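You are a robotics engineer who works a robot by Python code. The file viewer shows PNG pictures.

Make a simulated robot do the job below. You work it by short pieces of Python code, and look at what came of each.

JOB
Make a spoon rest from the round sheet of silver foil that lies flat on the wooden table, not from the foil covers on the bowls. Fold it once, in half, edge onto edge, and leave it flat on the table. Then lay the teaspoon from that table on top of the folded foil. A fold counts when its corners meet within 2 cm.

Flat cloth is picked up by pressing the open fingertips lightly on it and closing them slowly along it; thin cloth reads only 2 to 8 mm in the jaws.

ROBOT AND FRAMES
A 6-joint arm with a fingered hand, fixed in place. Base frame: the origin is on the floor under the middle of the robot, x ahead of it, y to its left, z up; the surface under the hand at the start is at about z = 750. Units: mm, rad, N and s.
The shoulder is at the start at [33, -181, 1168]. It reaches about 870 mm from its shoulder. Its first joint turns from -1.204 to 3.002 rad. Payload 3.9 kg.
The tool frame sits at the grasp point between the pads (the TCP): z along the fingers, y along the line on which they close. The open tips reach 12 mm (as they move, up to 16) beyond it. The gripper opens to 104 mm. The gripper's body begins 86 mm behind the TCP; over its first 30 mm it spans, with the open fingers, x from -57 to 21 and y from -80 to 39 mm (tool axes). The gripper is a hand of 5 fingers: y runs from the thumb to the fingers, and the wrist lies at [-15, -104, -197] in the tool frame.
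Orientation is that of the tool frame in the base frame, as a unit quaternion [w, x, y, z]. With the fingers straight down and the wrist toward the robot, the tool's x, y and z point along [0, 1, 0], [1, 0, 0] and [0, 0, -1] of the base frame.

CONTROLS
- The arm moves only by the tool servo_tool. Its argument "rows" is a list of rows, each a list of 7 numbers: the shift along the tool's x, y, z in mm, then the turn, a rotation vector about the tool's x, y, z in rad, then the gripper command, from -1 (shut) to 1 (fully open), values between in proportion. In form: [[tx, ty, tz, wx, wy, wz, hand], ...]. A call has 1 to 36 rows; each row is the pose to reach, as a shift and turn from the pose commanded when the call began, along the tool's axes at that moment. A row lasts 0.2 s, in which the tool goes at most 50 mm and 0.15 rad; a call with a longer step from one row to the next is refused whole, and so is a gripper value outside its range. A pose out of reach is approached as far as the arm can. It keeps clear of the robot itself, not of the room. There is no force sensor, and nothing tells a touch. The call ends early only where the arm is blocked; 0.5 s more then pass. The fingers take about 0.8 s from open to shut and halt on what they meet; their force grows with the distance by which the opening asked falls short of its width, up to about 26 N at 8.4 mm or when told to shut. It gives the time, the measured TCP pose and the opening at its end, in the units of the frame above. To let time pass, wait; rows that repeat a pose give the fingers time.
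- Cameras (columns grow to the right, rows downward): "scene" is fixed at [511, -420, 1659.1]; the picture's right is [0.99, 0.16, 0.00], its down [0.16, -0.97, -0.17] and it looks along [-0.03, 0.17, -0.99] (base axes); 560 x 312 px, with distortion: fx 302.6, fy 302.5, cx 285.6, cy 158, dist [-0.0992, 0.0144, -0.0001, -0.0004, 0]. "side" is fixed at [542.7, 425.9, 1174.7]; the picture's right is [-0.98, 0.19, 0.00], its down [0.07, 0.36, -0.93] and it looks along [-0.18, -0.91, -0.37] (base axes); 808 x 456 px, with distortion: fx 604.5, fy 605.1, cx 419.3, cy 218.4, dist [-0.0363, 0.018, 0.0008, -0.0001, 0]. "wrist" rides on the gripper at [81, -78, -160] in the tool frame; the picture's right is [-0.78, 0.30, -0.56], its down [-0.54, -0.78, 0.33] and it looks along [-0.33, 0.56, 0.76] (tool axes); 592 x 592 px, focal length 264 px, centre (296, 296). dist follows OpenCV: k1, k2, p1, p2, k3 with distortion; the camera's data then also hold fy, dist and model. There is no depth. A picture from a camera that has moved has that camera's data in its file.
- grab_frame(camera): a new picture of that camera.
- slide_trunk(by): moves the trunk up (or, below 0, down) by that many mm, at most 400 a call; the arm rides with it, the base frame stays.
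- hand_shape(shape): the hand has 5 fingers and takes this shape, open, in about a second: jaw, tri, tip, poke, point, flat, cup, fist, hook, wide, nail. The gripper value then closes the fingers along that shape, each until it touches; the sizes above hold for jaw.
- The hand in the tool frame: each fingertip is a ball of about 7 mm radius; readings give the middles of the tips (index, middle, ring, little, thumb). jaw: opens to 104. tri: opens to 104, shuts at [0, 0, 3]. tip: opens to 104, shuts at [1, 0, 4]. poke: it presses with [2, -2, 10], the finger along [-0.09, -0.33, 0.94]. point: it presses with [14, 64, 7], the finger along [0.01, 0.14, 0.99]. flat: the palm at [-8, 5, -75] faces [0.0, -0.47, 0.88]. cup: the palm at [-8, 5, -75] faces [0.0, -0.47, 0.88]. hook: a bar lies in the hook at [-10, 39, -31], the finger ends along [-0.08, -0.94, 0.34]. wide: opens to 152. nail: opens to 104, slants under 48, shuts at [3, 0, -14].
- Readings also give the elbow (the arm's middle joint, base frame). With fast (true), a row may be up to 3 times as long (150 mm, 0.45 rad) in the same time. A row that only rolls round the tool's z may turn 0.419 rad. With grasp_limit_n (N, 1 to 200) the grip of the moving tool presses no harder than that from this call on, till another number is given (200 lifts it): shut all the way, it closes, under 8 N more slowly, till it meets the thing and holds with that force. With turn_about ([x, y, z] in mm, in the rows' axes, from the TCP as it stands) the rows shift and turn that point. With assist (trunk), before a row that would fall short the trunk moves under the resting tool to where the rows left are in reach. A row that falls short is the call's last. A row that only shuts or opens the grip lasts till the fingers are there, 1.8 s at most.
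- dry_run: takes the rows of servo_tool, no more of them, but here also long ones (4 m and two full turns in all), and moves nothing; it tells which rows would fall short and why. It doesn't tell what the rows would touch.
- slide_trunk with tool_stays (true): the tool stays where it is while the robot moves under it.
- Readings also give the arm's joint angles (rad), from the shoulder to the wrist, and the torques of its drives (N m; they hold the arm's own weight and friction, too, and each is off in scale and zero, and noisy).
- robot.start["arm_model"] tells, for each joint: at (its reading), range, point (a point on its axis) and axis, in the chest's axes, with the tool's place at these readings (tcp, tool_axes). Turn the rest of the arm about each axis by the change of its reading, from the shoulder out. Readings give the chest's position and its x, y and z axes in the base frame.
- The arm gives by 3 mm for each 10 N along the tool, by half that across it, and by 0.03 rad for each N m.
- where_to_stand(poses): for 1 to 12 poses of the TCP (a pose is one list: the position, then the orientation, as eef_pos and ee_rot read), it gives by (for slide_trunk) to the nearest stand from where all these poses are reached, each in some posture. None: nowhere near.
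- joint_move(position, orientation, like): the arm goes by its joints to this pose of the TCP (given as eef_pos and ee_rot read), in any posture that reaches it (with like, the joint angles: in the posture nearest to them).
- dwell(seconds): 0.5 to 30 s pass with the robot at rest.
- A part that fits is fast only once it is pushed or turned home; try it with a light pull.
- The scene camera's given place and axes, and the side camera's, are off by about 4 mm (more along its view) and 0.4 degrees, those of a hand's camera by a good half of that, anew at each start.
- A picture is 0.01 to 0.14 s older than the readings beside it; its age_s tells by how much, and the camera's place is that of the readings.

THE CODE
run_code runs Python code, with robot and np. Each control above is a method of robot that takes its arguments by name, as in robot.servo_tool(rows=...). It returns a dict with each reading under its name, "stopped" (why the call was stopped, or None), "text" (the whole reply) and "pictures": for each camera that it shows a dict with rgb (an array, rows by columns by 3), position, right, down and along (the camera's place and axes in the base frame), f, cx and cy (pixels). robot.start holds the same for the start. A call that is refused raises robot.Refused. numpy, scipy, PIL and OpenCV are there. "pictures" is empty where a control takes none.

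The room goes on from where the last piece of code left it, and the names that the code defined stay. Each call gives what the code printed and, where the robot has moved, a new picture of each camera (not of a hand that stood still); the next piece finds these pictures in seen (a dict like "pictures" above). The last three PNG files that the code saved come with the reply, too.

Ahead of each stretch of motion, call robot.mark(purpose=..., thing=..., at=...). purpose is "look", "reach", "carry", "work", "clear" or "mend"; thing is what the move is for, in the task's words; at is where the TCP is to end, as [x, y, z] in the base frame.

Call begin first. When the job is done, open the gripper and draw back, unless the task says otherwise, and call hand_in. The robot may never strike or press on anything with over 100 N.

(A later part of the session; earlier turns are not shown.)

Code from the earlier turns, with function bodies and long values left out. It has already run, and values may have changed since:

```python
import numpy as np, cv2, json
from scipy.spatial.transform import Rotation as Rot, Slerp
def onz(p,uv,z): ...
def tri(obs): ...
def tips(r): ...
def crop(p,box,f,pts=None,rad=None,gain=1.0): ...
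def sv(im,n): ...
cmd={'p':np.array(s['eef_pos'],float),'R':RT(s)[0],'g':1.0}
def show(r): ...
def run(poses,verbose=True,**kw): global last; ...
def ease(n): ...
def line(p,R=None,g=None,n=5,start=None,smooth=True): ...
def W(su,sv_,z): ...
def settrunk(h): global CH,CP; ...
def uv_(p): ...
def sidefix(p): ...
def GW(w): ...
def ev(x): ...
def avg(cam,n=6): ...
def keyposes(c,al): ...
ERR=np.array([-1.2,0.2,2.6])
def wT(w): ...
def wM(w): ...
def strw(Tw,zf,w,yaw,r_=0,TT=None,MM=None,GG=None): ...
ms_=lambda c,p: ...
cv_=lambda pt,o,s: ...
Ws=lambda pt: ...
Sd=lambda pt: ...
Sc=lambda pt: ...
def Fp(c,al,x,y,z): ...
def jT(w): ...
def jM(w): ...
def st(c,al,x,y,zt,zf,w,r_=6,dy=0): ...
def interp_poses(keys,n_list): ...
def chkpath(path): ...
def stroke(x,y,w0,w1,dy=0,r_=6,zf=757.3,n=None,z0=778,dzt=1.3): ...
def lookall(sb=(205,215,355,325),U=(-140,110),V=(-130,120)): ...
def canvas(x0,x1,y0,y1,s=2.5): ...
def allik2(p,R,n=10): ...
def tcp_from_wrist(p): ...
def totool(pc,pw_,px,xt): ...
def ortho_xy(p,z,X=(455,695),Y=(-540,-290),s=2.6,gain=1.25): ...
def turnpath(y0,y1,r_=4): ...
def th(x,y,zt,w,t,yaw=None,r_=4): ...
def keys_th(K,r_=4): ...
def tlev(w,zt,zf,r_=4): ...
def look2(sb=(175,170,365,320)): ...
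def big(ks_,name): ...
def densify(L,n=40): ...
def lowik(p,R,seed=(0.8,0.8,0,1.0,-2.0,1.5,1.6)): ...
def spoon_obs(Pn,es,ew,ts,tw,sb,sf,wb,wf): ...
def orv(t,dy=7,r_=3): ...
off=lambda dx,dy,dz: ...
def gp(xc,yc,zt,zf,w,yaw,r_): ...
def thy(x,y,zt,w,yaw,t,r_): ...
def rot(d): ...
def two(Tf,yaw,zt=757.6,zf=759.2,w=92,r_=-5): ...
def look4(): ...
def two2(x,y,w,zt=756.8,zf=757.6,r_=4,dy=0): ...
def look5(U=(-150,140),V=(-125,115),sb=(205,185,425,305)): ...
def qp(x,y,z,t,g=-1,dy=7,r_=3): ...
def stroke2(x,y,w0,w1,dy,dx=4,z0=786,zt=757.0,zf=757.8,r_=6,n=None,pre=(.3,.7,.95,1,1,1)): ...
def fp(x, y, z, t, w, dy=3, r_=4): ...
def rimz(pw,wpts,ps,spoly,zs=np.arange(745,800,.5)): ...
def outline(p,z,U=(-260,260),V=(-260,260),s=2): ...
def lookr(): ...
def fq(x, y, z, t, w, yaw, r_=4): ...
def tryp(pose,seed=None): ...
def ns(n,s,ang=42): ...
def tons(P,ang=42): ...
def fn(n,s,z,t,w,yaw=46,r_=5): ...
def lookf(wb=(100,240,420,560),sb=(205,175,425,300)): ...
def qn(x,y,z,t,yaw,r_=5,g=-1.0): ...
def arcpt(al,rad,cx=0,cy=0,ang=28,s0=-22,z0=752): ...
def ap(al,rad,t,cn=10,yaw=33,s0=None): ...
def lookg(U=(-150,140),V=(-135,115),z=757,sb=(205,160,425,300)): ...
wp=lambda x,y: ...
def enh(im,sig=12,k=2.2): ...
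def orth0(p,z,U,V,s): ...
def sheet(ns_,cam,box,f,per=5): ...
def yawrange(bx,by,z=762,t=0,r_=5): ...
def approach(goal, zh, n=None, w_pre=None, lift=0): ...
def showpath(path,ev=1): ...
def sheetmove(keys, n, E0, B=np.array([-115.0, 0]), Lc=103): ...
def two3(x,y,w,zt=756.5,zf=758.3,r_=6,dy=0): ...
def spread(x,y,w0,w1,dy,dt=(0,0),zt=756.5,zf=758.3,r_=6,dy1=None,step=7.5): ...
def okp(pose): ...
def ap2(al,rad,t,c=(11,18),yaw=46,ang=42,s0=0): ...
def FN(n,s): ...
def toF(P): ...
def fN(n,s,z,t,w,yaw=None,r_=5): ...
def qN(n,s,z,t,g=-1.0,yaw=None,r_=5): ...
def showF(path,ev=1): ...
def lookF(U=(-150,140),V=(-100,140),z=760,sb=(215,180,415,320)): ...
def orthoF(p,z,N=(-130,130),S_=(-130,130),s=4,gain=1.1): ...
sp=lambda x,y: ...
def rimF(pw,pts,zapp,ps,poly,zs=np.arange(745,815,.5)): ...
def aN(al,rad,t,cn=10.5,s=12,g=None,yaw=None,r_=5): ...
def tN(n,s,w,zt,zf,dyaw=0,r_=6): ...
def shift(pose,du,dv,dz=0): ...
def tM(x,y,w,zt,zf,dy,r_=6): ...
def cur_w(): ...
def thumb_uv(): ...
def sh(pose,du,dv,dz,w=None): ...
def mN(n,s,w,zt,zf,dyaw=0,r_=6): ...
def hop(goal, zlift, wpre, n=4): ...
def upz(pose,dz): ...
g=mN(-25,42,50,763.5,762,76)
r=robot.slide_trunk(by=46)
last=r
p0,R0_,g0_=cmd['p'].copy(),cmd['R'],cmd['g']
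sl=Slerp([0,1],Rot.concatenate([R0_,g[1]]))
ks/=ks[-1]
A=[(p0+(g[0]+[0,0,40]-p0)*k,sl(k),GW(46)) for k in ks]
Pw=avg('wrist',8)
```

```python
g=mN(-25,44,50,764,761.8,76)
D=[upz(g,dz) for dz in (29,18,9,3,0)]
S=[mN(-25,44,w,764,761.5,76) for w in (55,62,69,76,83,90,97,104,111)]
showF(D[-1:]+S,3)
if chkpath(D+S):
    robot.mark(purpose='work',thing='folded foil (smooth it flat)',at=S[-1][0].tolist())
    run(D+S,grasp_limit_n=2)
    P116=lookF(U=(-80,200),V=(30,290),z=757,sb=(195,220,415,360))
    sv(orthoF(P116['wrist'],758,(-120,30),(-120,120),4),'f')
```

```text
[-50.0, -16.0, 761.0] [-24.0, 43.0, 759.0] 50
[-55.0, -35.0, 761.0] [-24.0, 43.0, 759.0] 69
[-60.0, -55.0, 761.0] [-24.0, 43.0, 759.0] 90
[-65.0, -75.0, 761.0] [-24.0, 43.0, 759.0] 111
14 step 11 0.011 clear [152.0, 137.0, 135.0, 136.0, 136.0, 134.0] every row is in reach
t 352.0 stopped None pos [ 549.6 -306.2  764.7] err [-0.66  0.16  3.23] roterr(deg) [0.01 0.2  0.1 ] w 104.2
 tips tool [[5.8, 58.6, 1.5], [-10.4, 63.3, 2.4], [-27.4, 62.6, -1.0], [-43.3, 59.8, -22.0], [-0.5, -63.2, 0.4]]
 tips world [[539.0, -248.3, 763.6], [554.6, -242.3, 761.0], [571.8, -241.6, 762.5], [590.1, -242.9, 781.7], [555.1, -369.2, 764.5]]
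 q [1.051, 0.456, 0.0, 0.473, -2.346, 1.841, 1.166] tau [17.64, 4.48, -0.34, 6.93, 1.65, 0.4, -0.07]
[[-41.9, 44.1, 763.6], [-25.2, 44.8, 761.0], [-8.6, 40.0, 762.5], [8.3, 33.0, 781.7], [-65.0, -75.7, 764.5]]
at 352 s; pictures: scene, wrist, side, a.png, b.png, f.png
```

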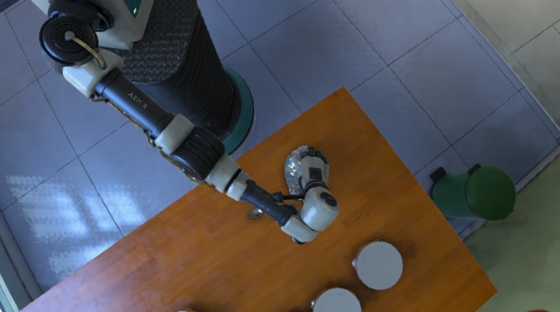

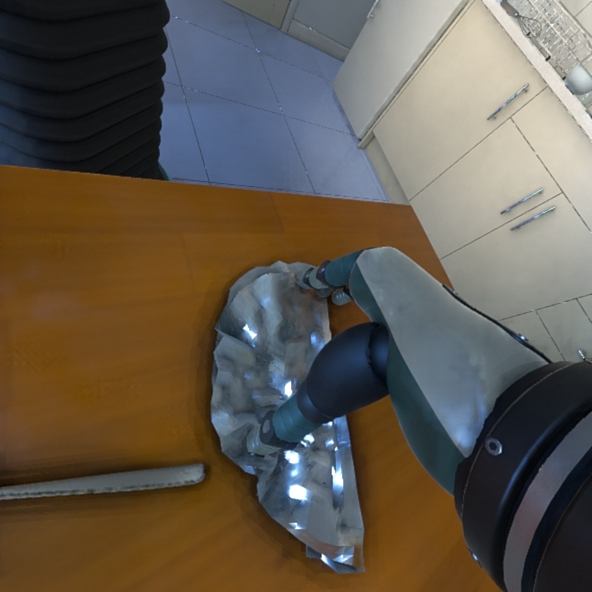

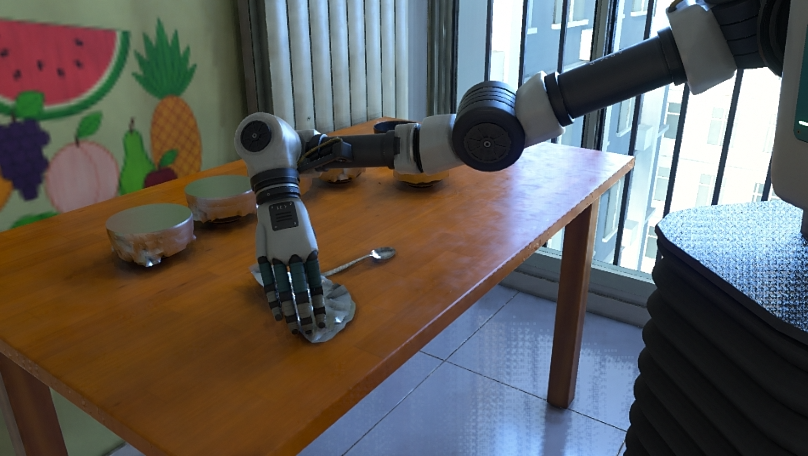

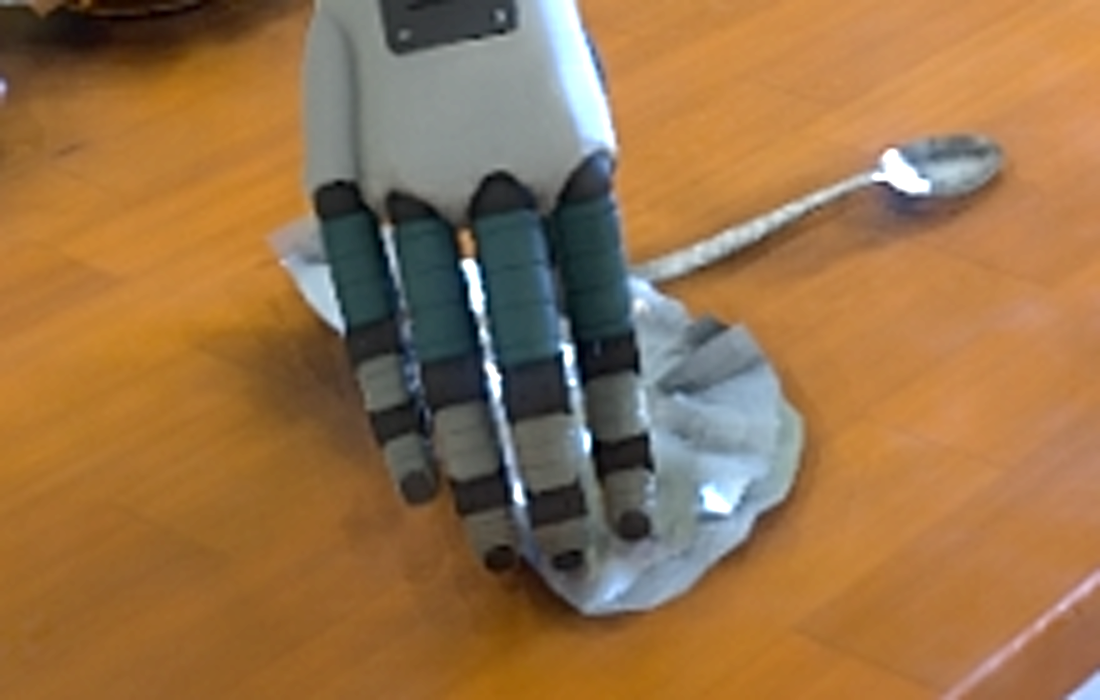

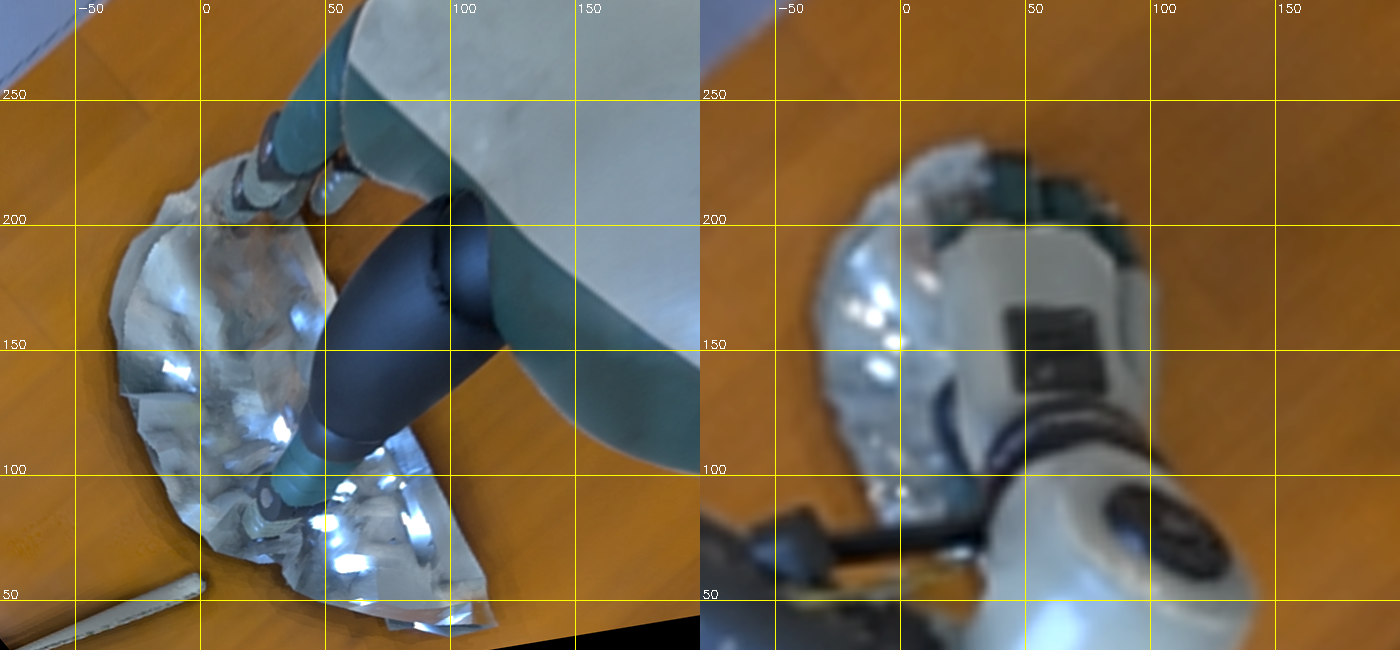

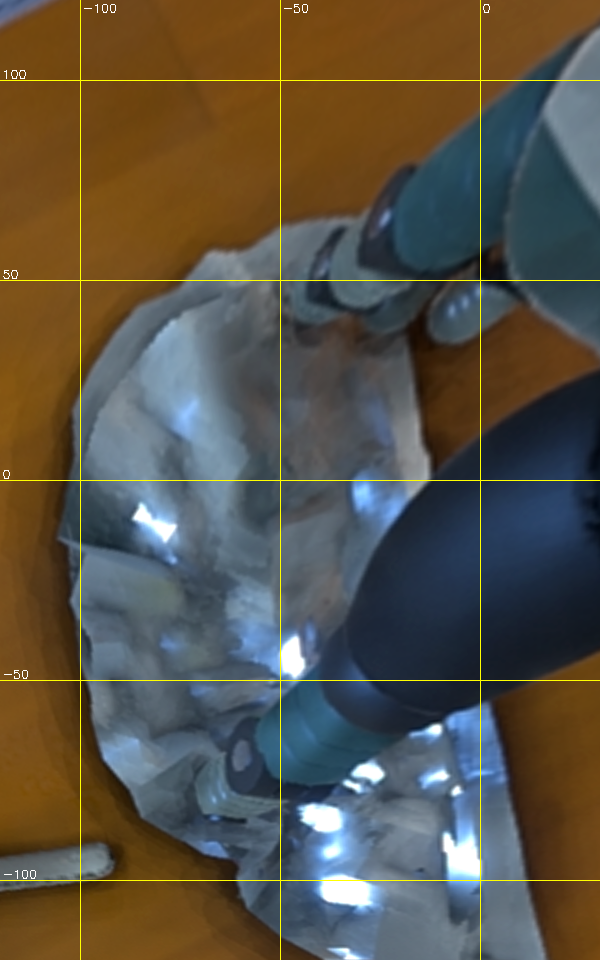

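```python
sf=sidefix(P116['side'])
X,e=tri([(sf,[(195+268/5-.5,220+240/5-.5)]),(P116['wrist'],[(364,571)])]);print(uv_(X).round(1),e)
print(uv_(onz(sf,[(195+592/5-.5,220+615/5-.5)],753)).round(1))
print(uv_(tips(last)).round(1))
```

```text
[[104.1  42.4 772.1]] [0.5, 0.5]
[[ 29.2 234.5 753. ]]
[[ 14.9 204.7 763.6]
 [ 30.9 209.6 761. ]
 [ 48.1 209.1 762.5]
 [ 66.2 206.5 781.7]
 [ 22.6  83.  764.5]]
at 352 s; pictures: none, as the robot has not moved
```

```python
CF=np.array([66.5,138.5]);AN=21.3
mF=toF(uv_(cmd['p']+ERR+cmd['R'].apply(wM(111))))[0];dyw=14.5+76-AN;print(mF,dyw)
CF0_,AN0_=CF.copy(),AN;CFt,ANt=np.array([52.,169.]),8.
Dg=[mN(mF[0],mF[1],111,761,759.5,dyw)]
for k in ease(9):
    CF=CF0_+(CFt-CF0_)*k;AN=AN0_+(ANt-AN0_)*k
    Dg.append(mN(mF[0],mF[1],111,761,759.5,dyw))
showpath(Dg,3)
if chkpath(Dg):
    robot.mark(purpose='work',thing='folded foil (slide it clear of the spoon)',at=Dg[-1][0].tolist())
    run(Dg,grasp_limit_n=2)
    P117=lookF(U=(-80,200),V=(30,290),z=757,sb=(195,220,415,360))
```

```text
[ -7.26  78.33 761.5 ] 69.2
[22.0, 83.0, 758.0] [32.0, 209.0, 757.0] 111
[15.0, 94.0, 758.0] [33.0, 218.0, 757.0] 111
[3.0, 114.0, 758.0] [34.0, 236.0, 757.0] 111
[-4.0, 126.0, 758.0] [35.0, 245.0, 757.0] 111
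10 step 7 0.039 clear [131.0, 128.0, 121.0, 113.0, 113.0] every row is in reach
t 354.5 stopped None pos [ 534.4 -267.7  761.8] err [-1.55 -1.2   2.83] roterr(deg) [0.13 0.1  0.06] w 107.6
 tips tool [[6.3, 59.3, 2.9], [-10.4, 63.3, 2.4], [-27.4, 62.6, -1.0], [-43.3, 59.8, -22.0], [-0.5, -63.2, 0.4]]
 tips world [[536.9, -208.1, 759.9], [554.0, -206.6, 758.7], [571.0, -210.0, 760.2], [588.3, -215.6, 779.4], [525.2, -330.2, 761.0]]
 q [0.803, 0.456, 0.0, 0.883, -2.152, 1.778, 1.559] tau [16.52, 4.41, -0.28, 6.52, 1.63, 0.03, -0.08]
[[-25.4, 80.3, 759.9], [-8.4, 78.1, 758.7], [7.5, 71.3, 760.2], [23.3, 62.2, 779.4], [-62.3, -36.8, 761.0]]
at 354 s; pictures: scene, wrist, side, a.png, b.png
```

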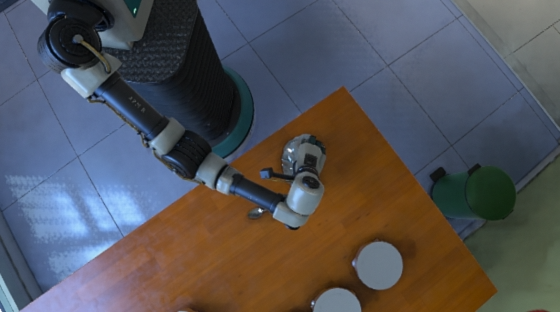

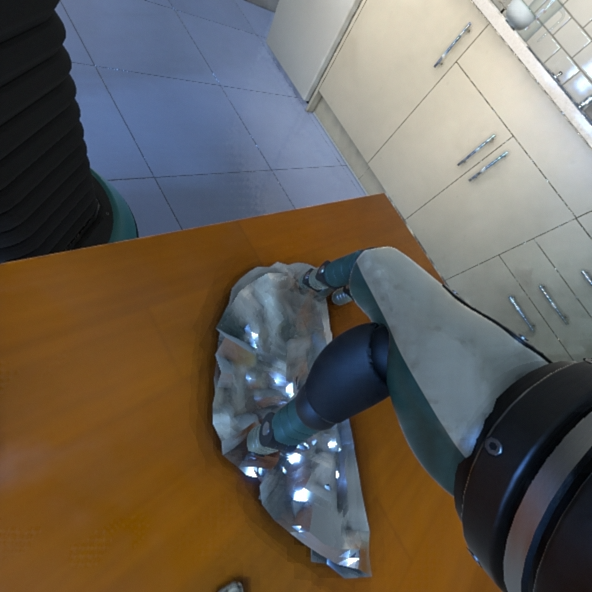

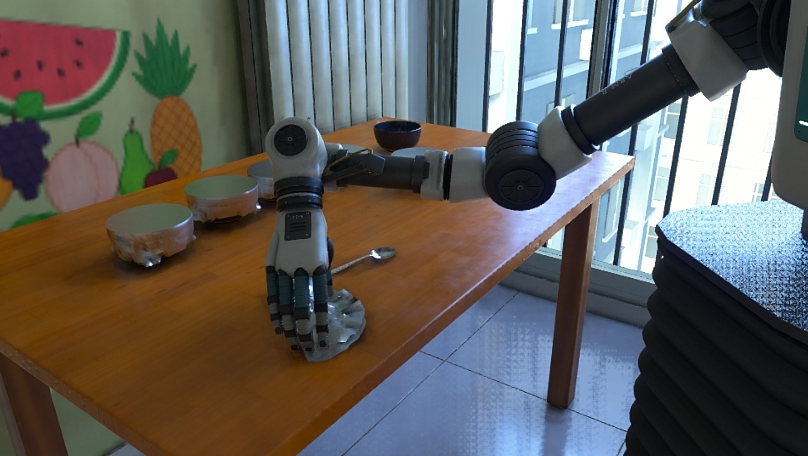

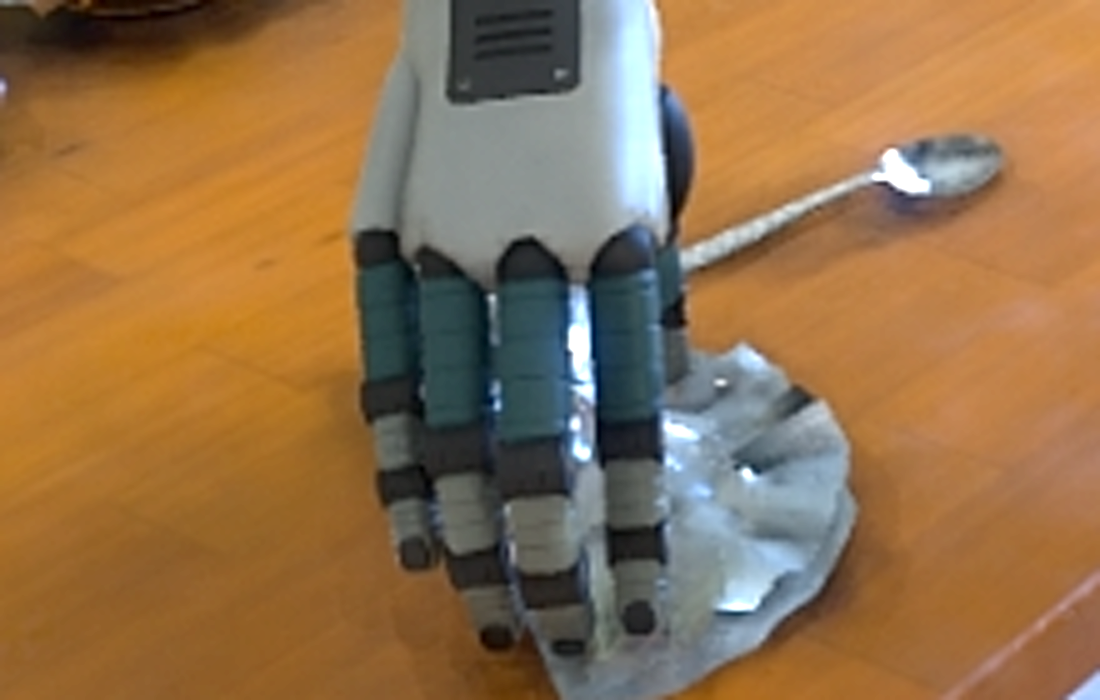

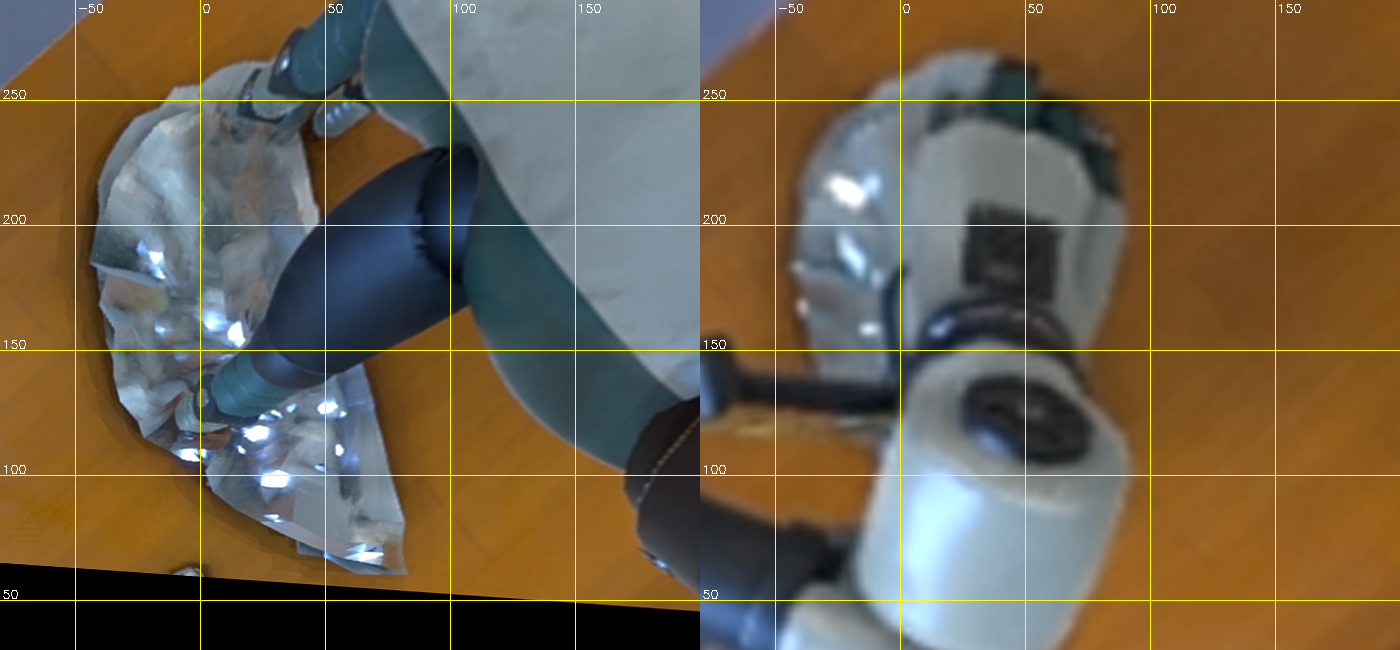

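```python
for dyw in (78,82,85):
    g=mN(-12,8,60,763,760.5,dyw,4);showF([g]);print(dyw,okp(g),okp(upz(g,36)),okp(mN(-12,8,84,763,760.5,dyw,4)))
```

```text
[-37.0, -63.0, 760.0] [-11.0, 8.0, 758.0] 60
78 (0.0, np.float64(0.52), 0.22, 136) (0.0, np.float64(0.63), 0.14, 163) (0.0, np.float64(0.45), 0.23, 136)
[-32.0, -64.0, 760.0] [-11.0, 8.0, 758.0] 60
82 (0.0, np.float64(0.41), 0.21, 138) (0.0, np.float64(0.55), 0.12, 171) (0.0, np.float64(0.3), 0.24, 138)
[-29.0, -65.0, 760.0] [-11.0, 8.0, 758.0] 60
85 (0.0, np.float64(0.31), 0.22, 140) (0.0, np.float64(0.47), 0.11, 173) (0.6, np.float64(0.06), 0.03, 143)
at 354 s; pictures: none, as the robot has not moved
```

```python
g=mN(-12,8,60,763,760,82,4)
A,D=hop(g,36,54,4)
S=[mN(-12,8,w,763,759.8,82,4) for w in (65,71,77,82)]
if chkpath(A+D+S):
    robot.mark(purpose='work',thing='folded foil (smooth it flat)',at=S[-1][0].tolist())
    run(A,verbose=False,grasp_limit_n=200);run(D+S,grasp_limit_n=2)
    P118=lookF(U=(-80,200),V=(30,290),z=757,sb=(205,230,415,375))
    sv(orthoF(P118['wrist'],758,(-120,30),(-120,120),4),'f')
```

```text
15 step 18 0.078 clear [117.0, 147.0, 163.0, 141.0, 139.0, 139.0] every row is in reach
t 359.1 stopped None pos [ 558.5 -323.9  763.3] err [-0.35  0.83  0.73] roterr(deg) [0.29 0.17 0.03] w 81.6
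 tips tool [[6.2, 46.9, 3.7], [-11.5, 46.0, 4.2], [-28.1, 41.7, -0.1], [-42.5, 43.9, -12.5], [0.6, -47.7, 3.2]]
 tips world [[548.8, -277.6, 759.5], [566.4, -277.3, 757.8], [583.5, -280.4, 760.9], [598.6, -277.0, 772.2], [561.0, -371.6, 760.7]]
 q [1.103, 0.476, 0.0, 0.374, -2.367, 1.791, 1.096] tau [17.61, 3.89, -0.34, 6.81, 1.54, 0.37, -0.05]
[[-28.3, 9.8, 759.5], [-11.0, 6.4, 757.8], [5.1, -0.1, 760.9], [20.6, 0.1, 772.2], [-35.8, -84.7, 760.7]]
at 359 s; pictures: scene, wrist, side, a.png, b.png, f.png
```

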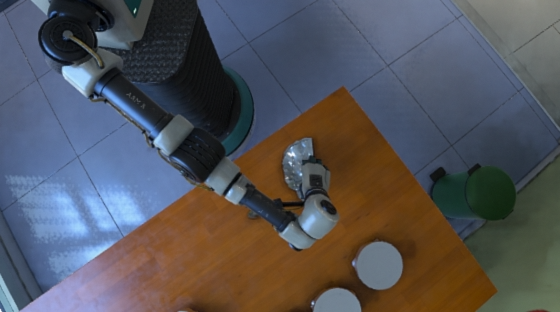

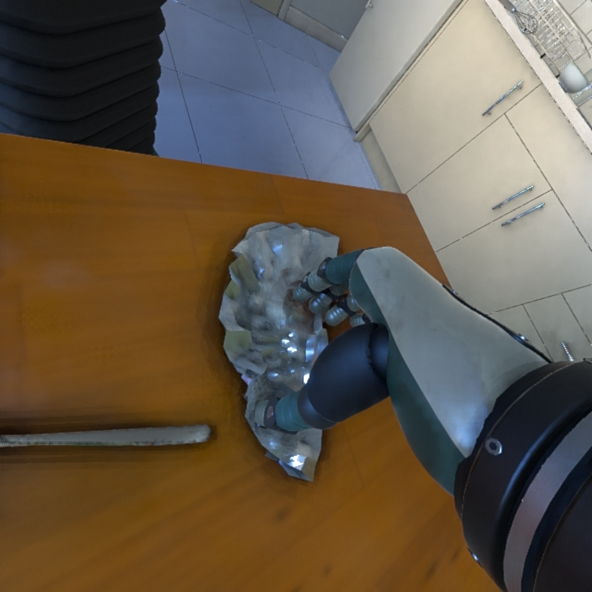

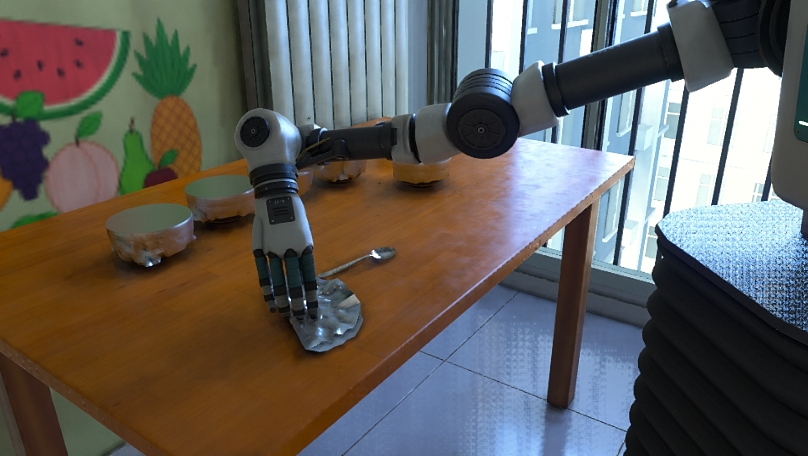

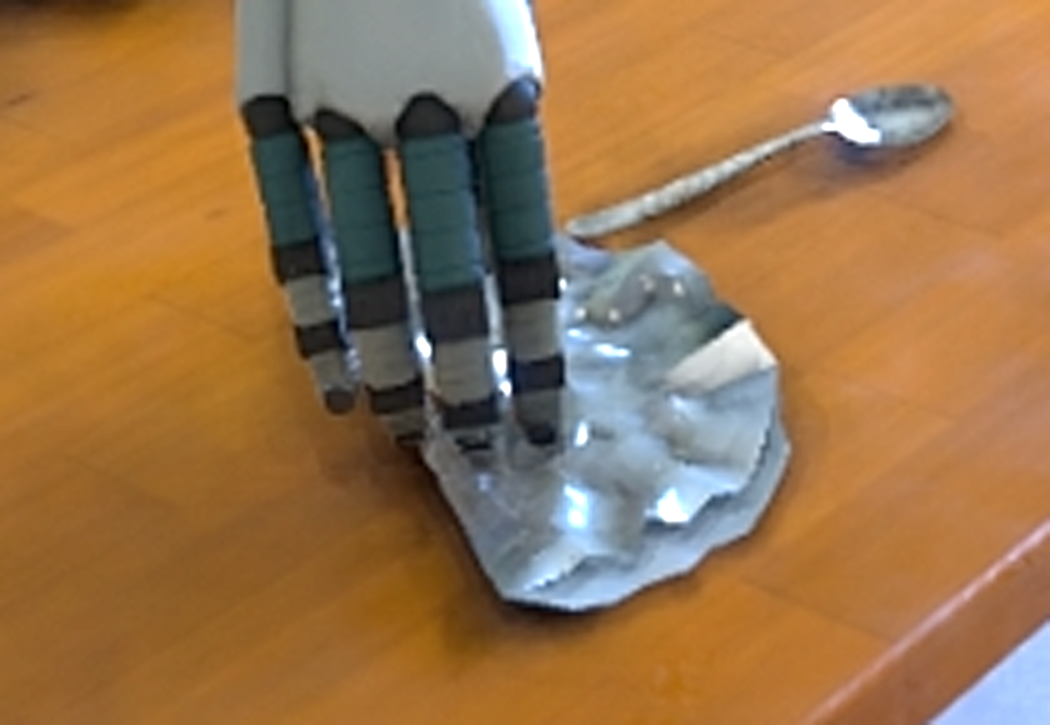

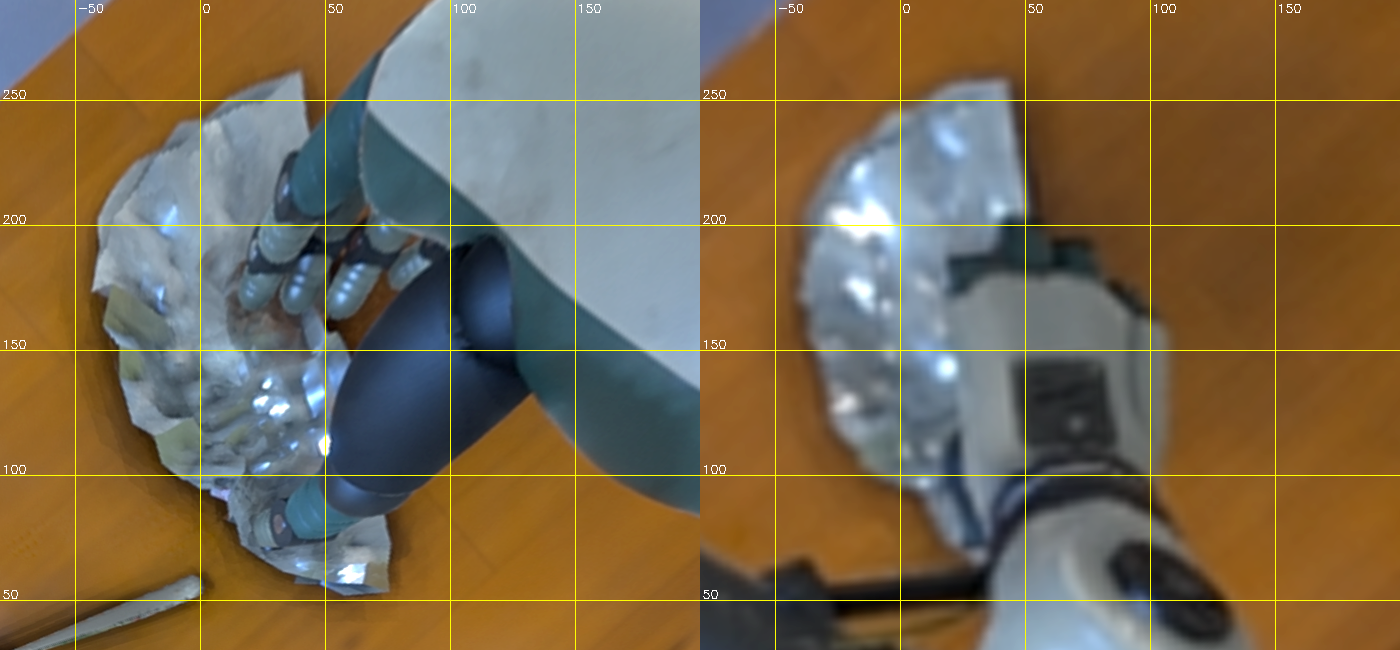

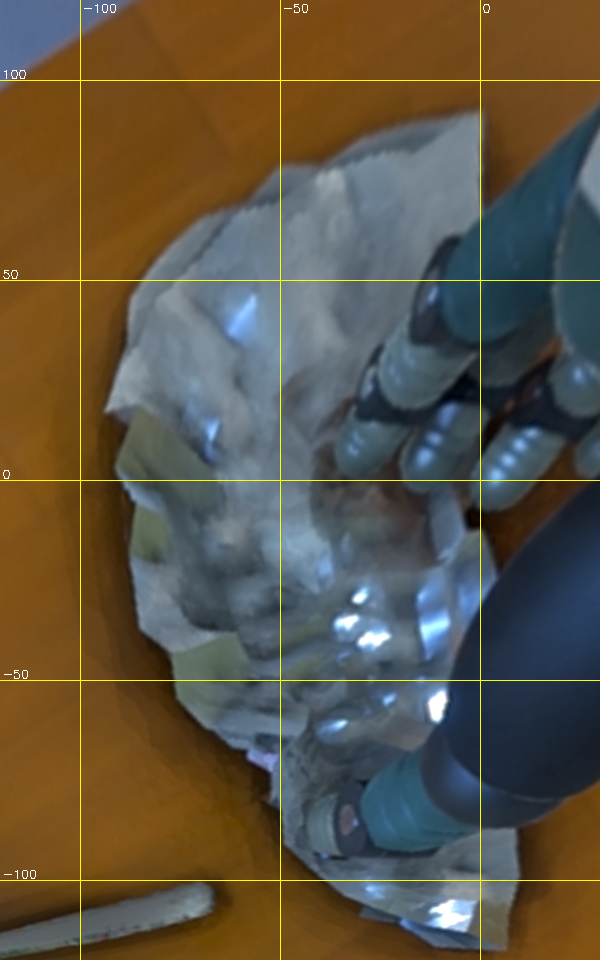

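```python
CF=np.array([57.5,156.5]);AN=9.
g=mN(-50,38,66,763.5,762.5,78,5);showF([g]);print(okp(g),okp(upz(g,38)))
A,D=hop(g,38,60,4)
if chkpath(A):
    robot.mark(purpose='reach',thing='folded foil (press its rim flat)',at=g[0].tolist())
    run(A,grasp_limit_n=200)
    P119=lookF(U=(-80,200),V=(30,290),z=757,sb=(205,230,415,375))
    sv(crop(P119['wrist'],(200,260,380,550),4,gain=1.3),'f')
```

```text
[-77.0, -39.0, 761.0] [-49.0, 38.0, 760.0] 66
(0.0, np.float64(0.79), 0.13, 125) (0.0, np.float64(0.87), 0.06, 139)
6 step 17 0.021 clear [150.0, 157.0, 139.0] every row is in reach
t 361.4 stopped None pos [ 516.1 -307.5  804.1] err [-2.66  0.54  1.84] roterr(deg) [0.17 0.04 0.12] w 61.4
 tips tool [[5.8, 36.7, 3.3], [-10.4, 37.3, 3.6], [-28.5, 37.9, 0.0], [-43.0, 38.3, -11.7], [-0.1, -37.3, 2.9]]
 tips world [[509.3, -270.9, 801.8], [525.4, -270.0, 800.1], [543.7, -269.0, 802.1], [559.2, -268.5, 812.5], [516.7, -344.8, 800.7]]
 q [0.852, 0.536, 0.0, 0.892, -2.117, 1.951, 1.417] tau [16.61, 5.2, -0.3, 6.01, 1.48, 0.1, -0.12]
[[-68.5, 38.9, 801.8], [-52.6, 36.2, 800.1], [-34.6, 33.0, 802.1], [-19.4, 30.1, 812.5], [-78.0, -34.7, 800.7]]
at 361 s; pictures: scene, wrist, side, a.png, b.png, f.png
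```

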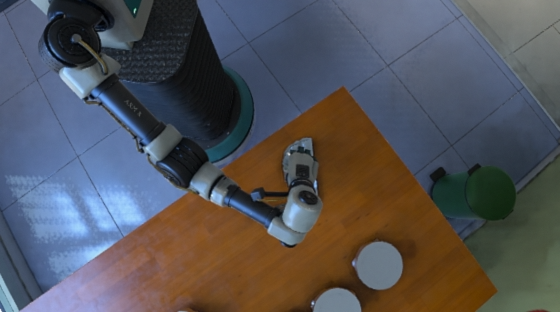

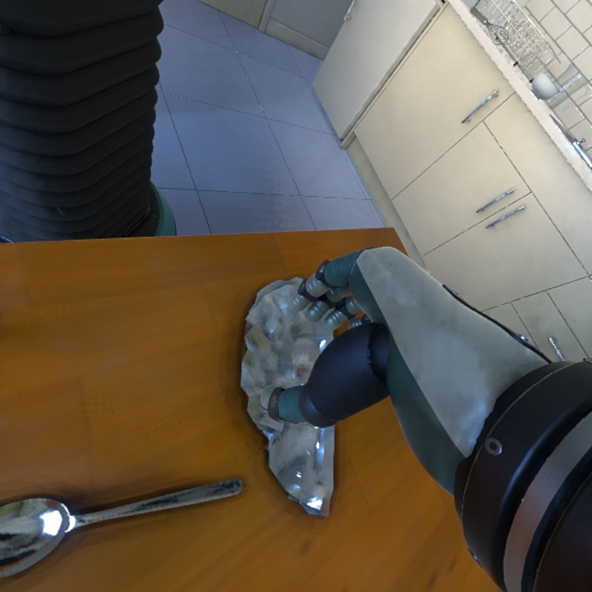

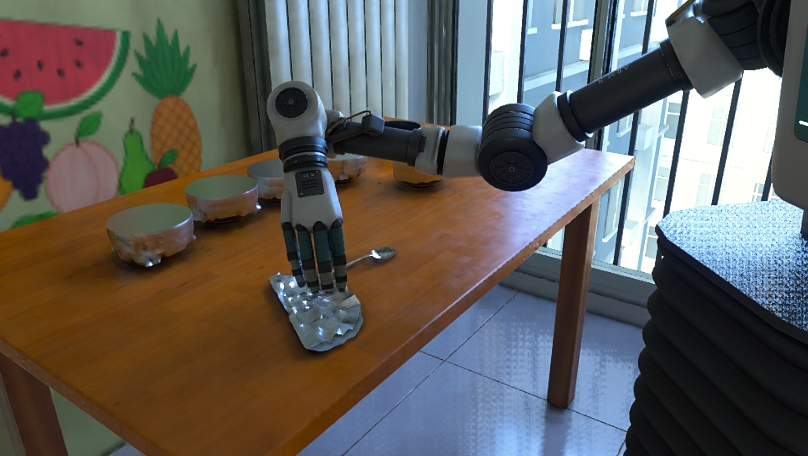

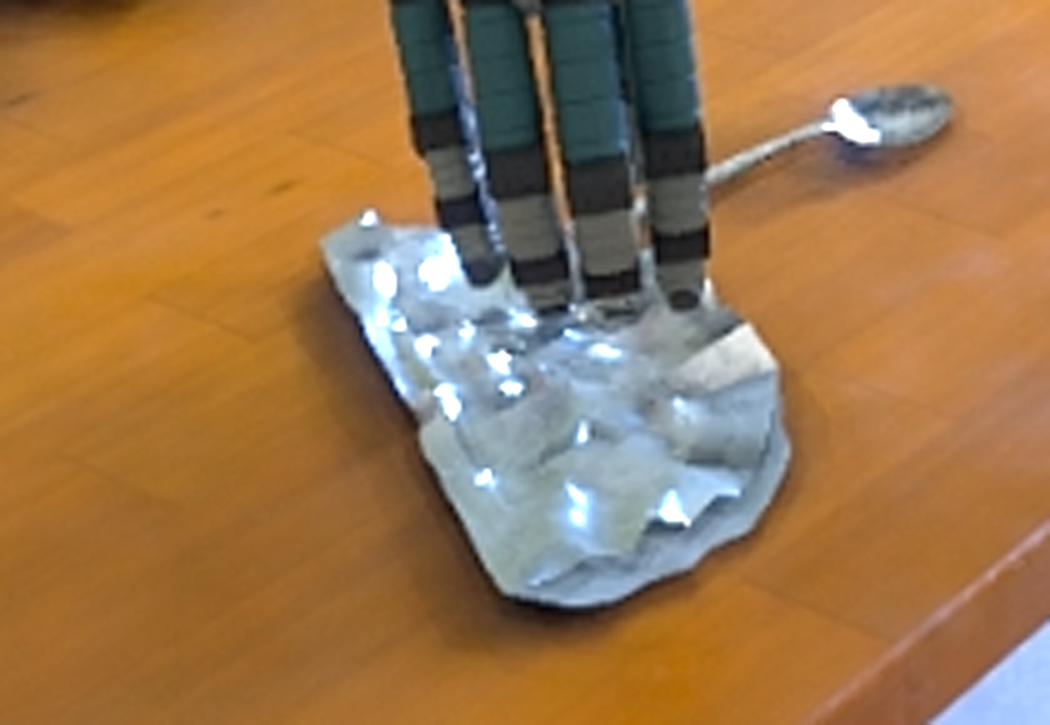

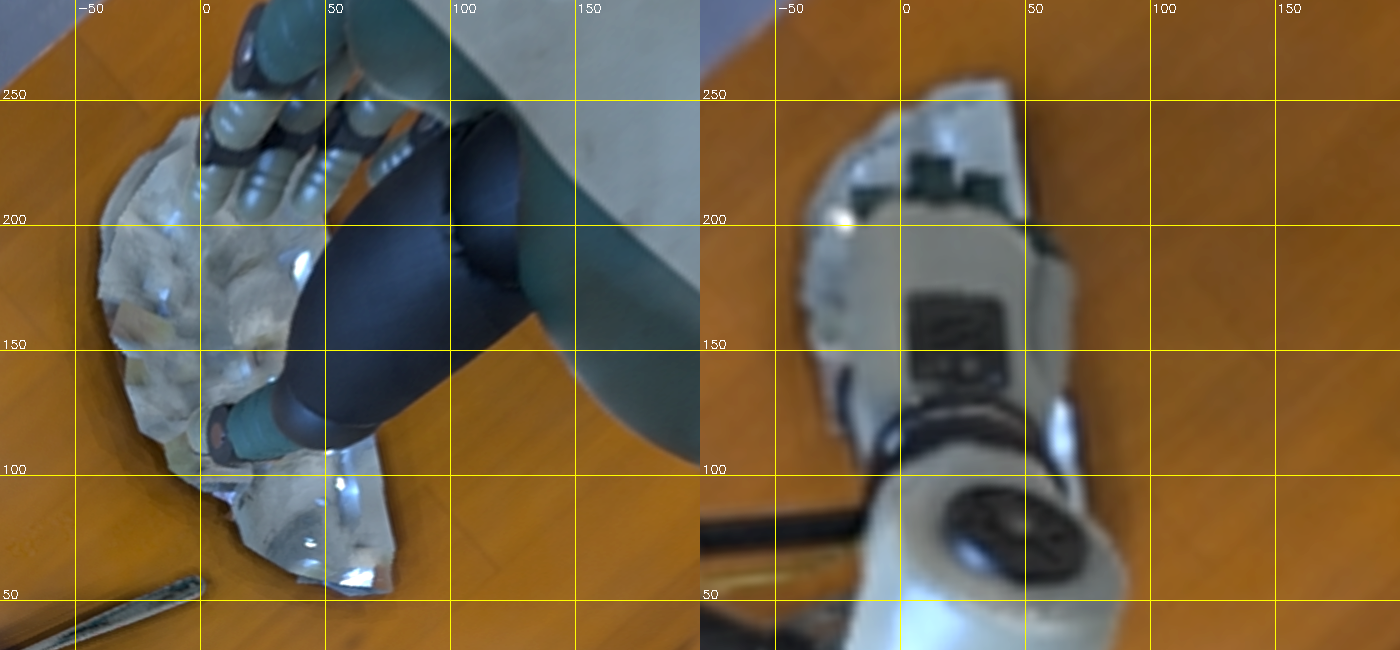

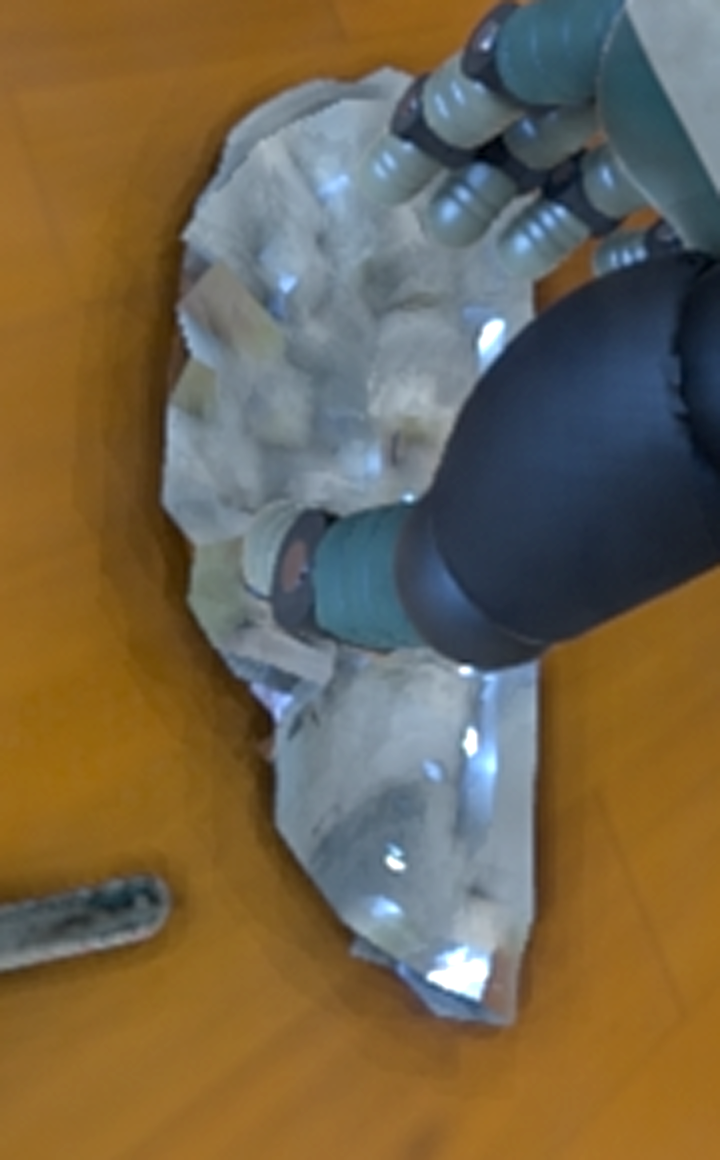

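```python
def T2(Ps,sp,Pw_,wp,so=(205,230),sk=5,wo=(200,260),wk=4):
    X,e=tri([(sidefix(Ps),[(so[0]+sp[0]/sk-.5,so[1]+sp[1]/sk-.5)]),(Pw_,[(wo[0]+wp[0]/wk-.5,wo[1]+wp[1]/wk-.5)])]);return np.round(toF(uv_(X))[0],1).tolist(),e
print('peak',T2(P119['side'],(750,322),P119['wrist'],(222,262)))
print('peakb',T2(P119['side'],(778,366),P119['wrist'],(184,238)))
print('peak2',T2(P118['side'],(663,241),P119['wrist'],(165,505)),T2(P118['side'],(663,241),P119['wrist'],(190,545)))
print('tip',T2(P119['side'],(320,245),P119['wrist'],(515,1022)))
print('leftrim',T2(P119['side'],(742,490),P119['wrist'],(275,140)),T2(P119['side'],(695,572),P119['wrist'],(390,68)))
```

```text
peak ([-90.2, 20.3, 773.0], [0.4, 0.4])
peakb ([-95.7, 27.6, 761.9], [0.1, 0.1])
peak2 ([-86.4, -30.3, 773.0], [4.8, 4.8]) ([-83.7, -34.7, 772.1], [0.9, 0.9])
tip ([3.0, -104.3, 756.2], [0.7, 0.7])
leftrim ([-74.2, 65.2, 750.1], [1.6, 1.6]) ([-48.9, 98.5, 752.6], [0.8, 0.8])
at 361 s; pictures: none, as the robot has not moved
```

```python
g=mN(-62,21,42,763.5,762,85,8);showF([g]);print(okp(g),okp(upz(g,30)))
A=line(g[0]+[0,0,32]+np.r_[(W(*FN(3,0),0)-W(*FN(0,0),0))[:2],0],g[1],GW(37),3)
nn=(W(*FN(1,0),0)-W(*FN(0,0),0))
D=[(g[0]+nn*k+[0,0,dz],g[1],g[2]) for k,dz in ((3,24),(2,17),(1,11),(0,6),(0,2),(0,0))]
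if chkpath(A+D):
    robot.mark(purpose='work',thing='folded foil (press its rim flat)',at=g[0].tolist())
    run(A,verbose=False,grasp_limit_n=200);run(D,grasp_limit_n=2)
    P120=lookF(U=(-80,200),V=(30,290),z=757,sb=(205,230,415,375))
    sv(crop(P120['wrist'],(200,260,380,550),4,gain=1.3),'f')
```

```text
[-77.0, -35.0, 761.0] [-61.0, 21.0, 759.0] 42
(0.0, np.float64(0.63), 0.05, 133) (3.0, np.float64(0.71), 0.0, 149)
9 step 8 0.064 clear [143.0, 150.0, 139.0, 133.0] every row is in reach
t 364.1 stopped None pos [ 515.3 -316.7  765.5] err [ 0.84 -0.36  1.23] roterr(deg) [ 0.06 -0.35 -1.29] w 40.0
 tips tool [[6.0, 28.4, 4.6], [-10.2, 28.0, 4.0], [-27.9, 28.5, 0.2], [-43.6, 30.1, -11.7], [0.5, -28.7, 2.6]]
 tips world [[505.5, -289.2, 762.2], [521.5, -287.7, 760.6], [539.4, -285.1, 762.0], [556.3, -281.7, 771.8], [517.8, -345.3, 762.5]]
 q [0.916, 0.503, 0.0, 0.679, -2.25, 1.95, 1.215] tau [16.47, 4.76, -0.31, 6.38, 1.52, 0.25, -0.08]
[[-76.4, 21.9, 762.2], [-60.4, 19.8, 760.6], [-42.4, 18.3, 762.0], [-25.2, 17.9, 771.8], [-77.0, -35.5, 762.5]]
at 364 s; pictures: scene, wrist, side, a.png, b.png, f.png
```

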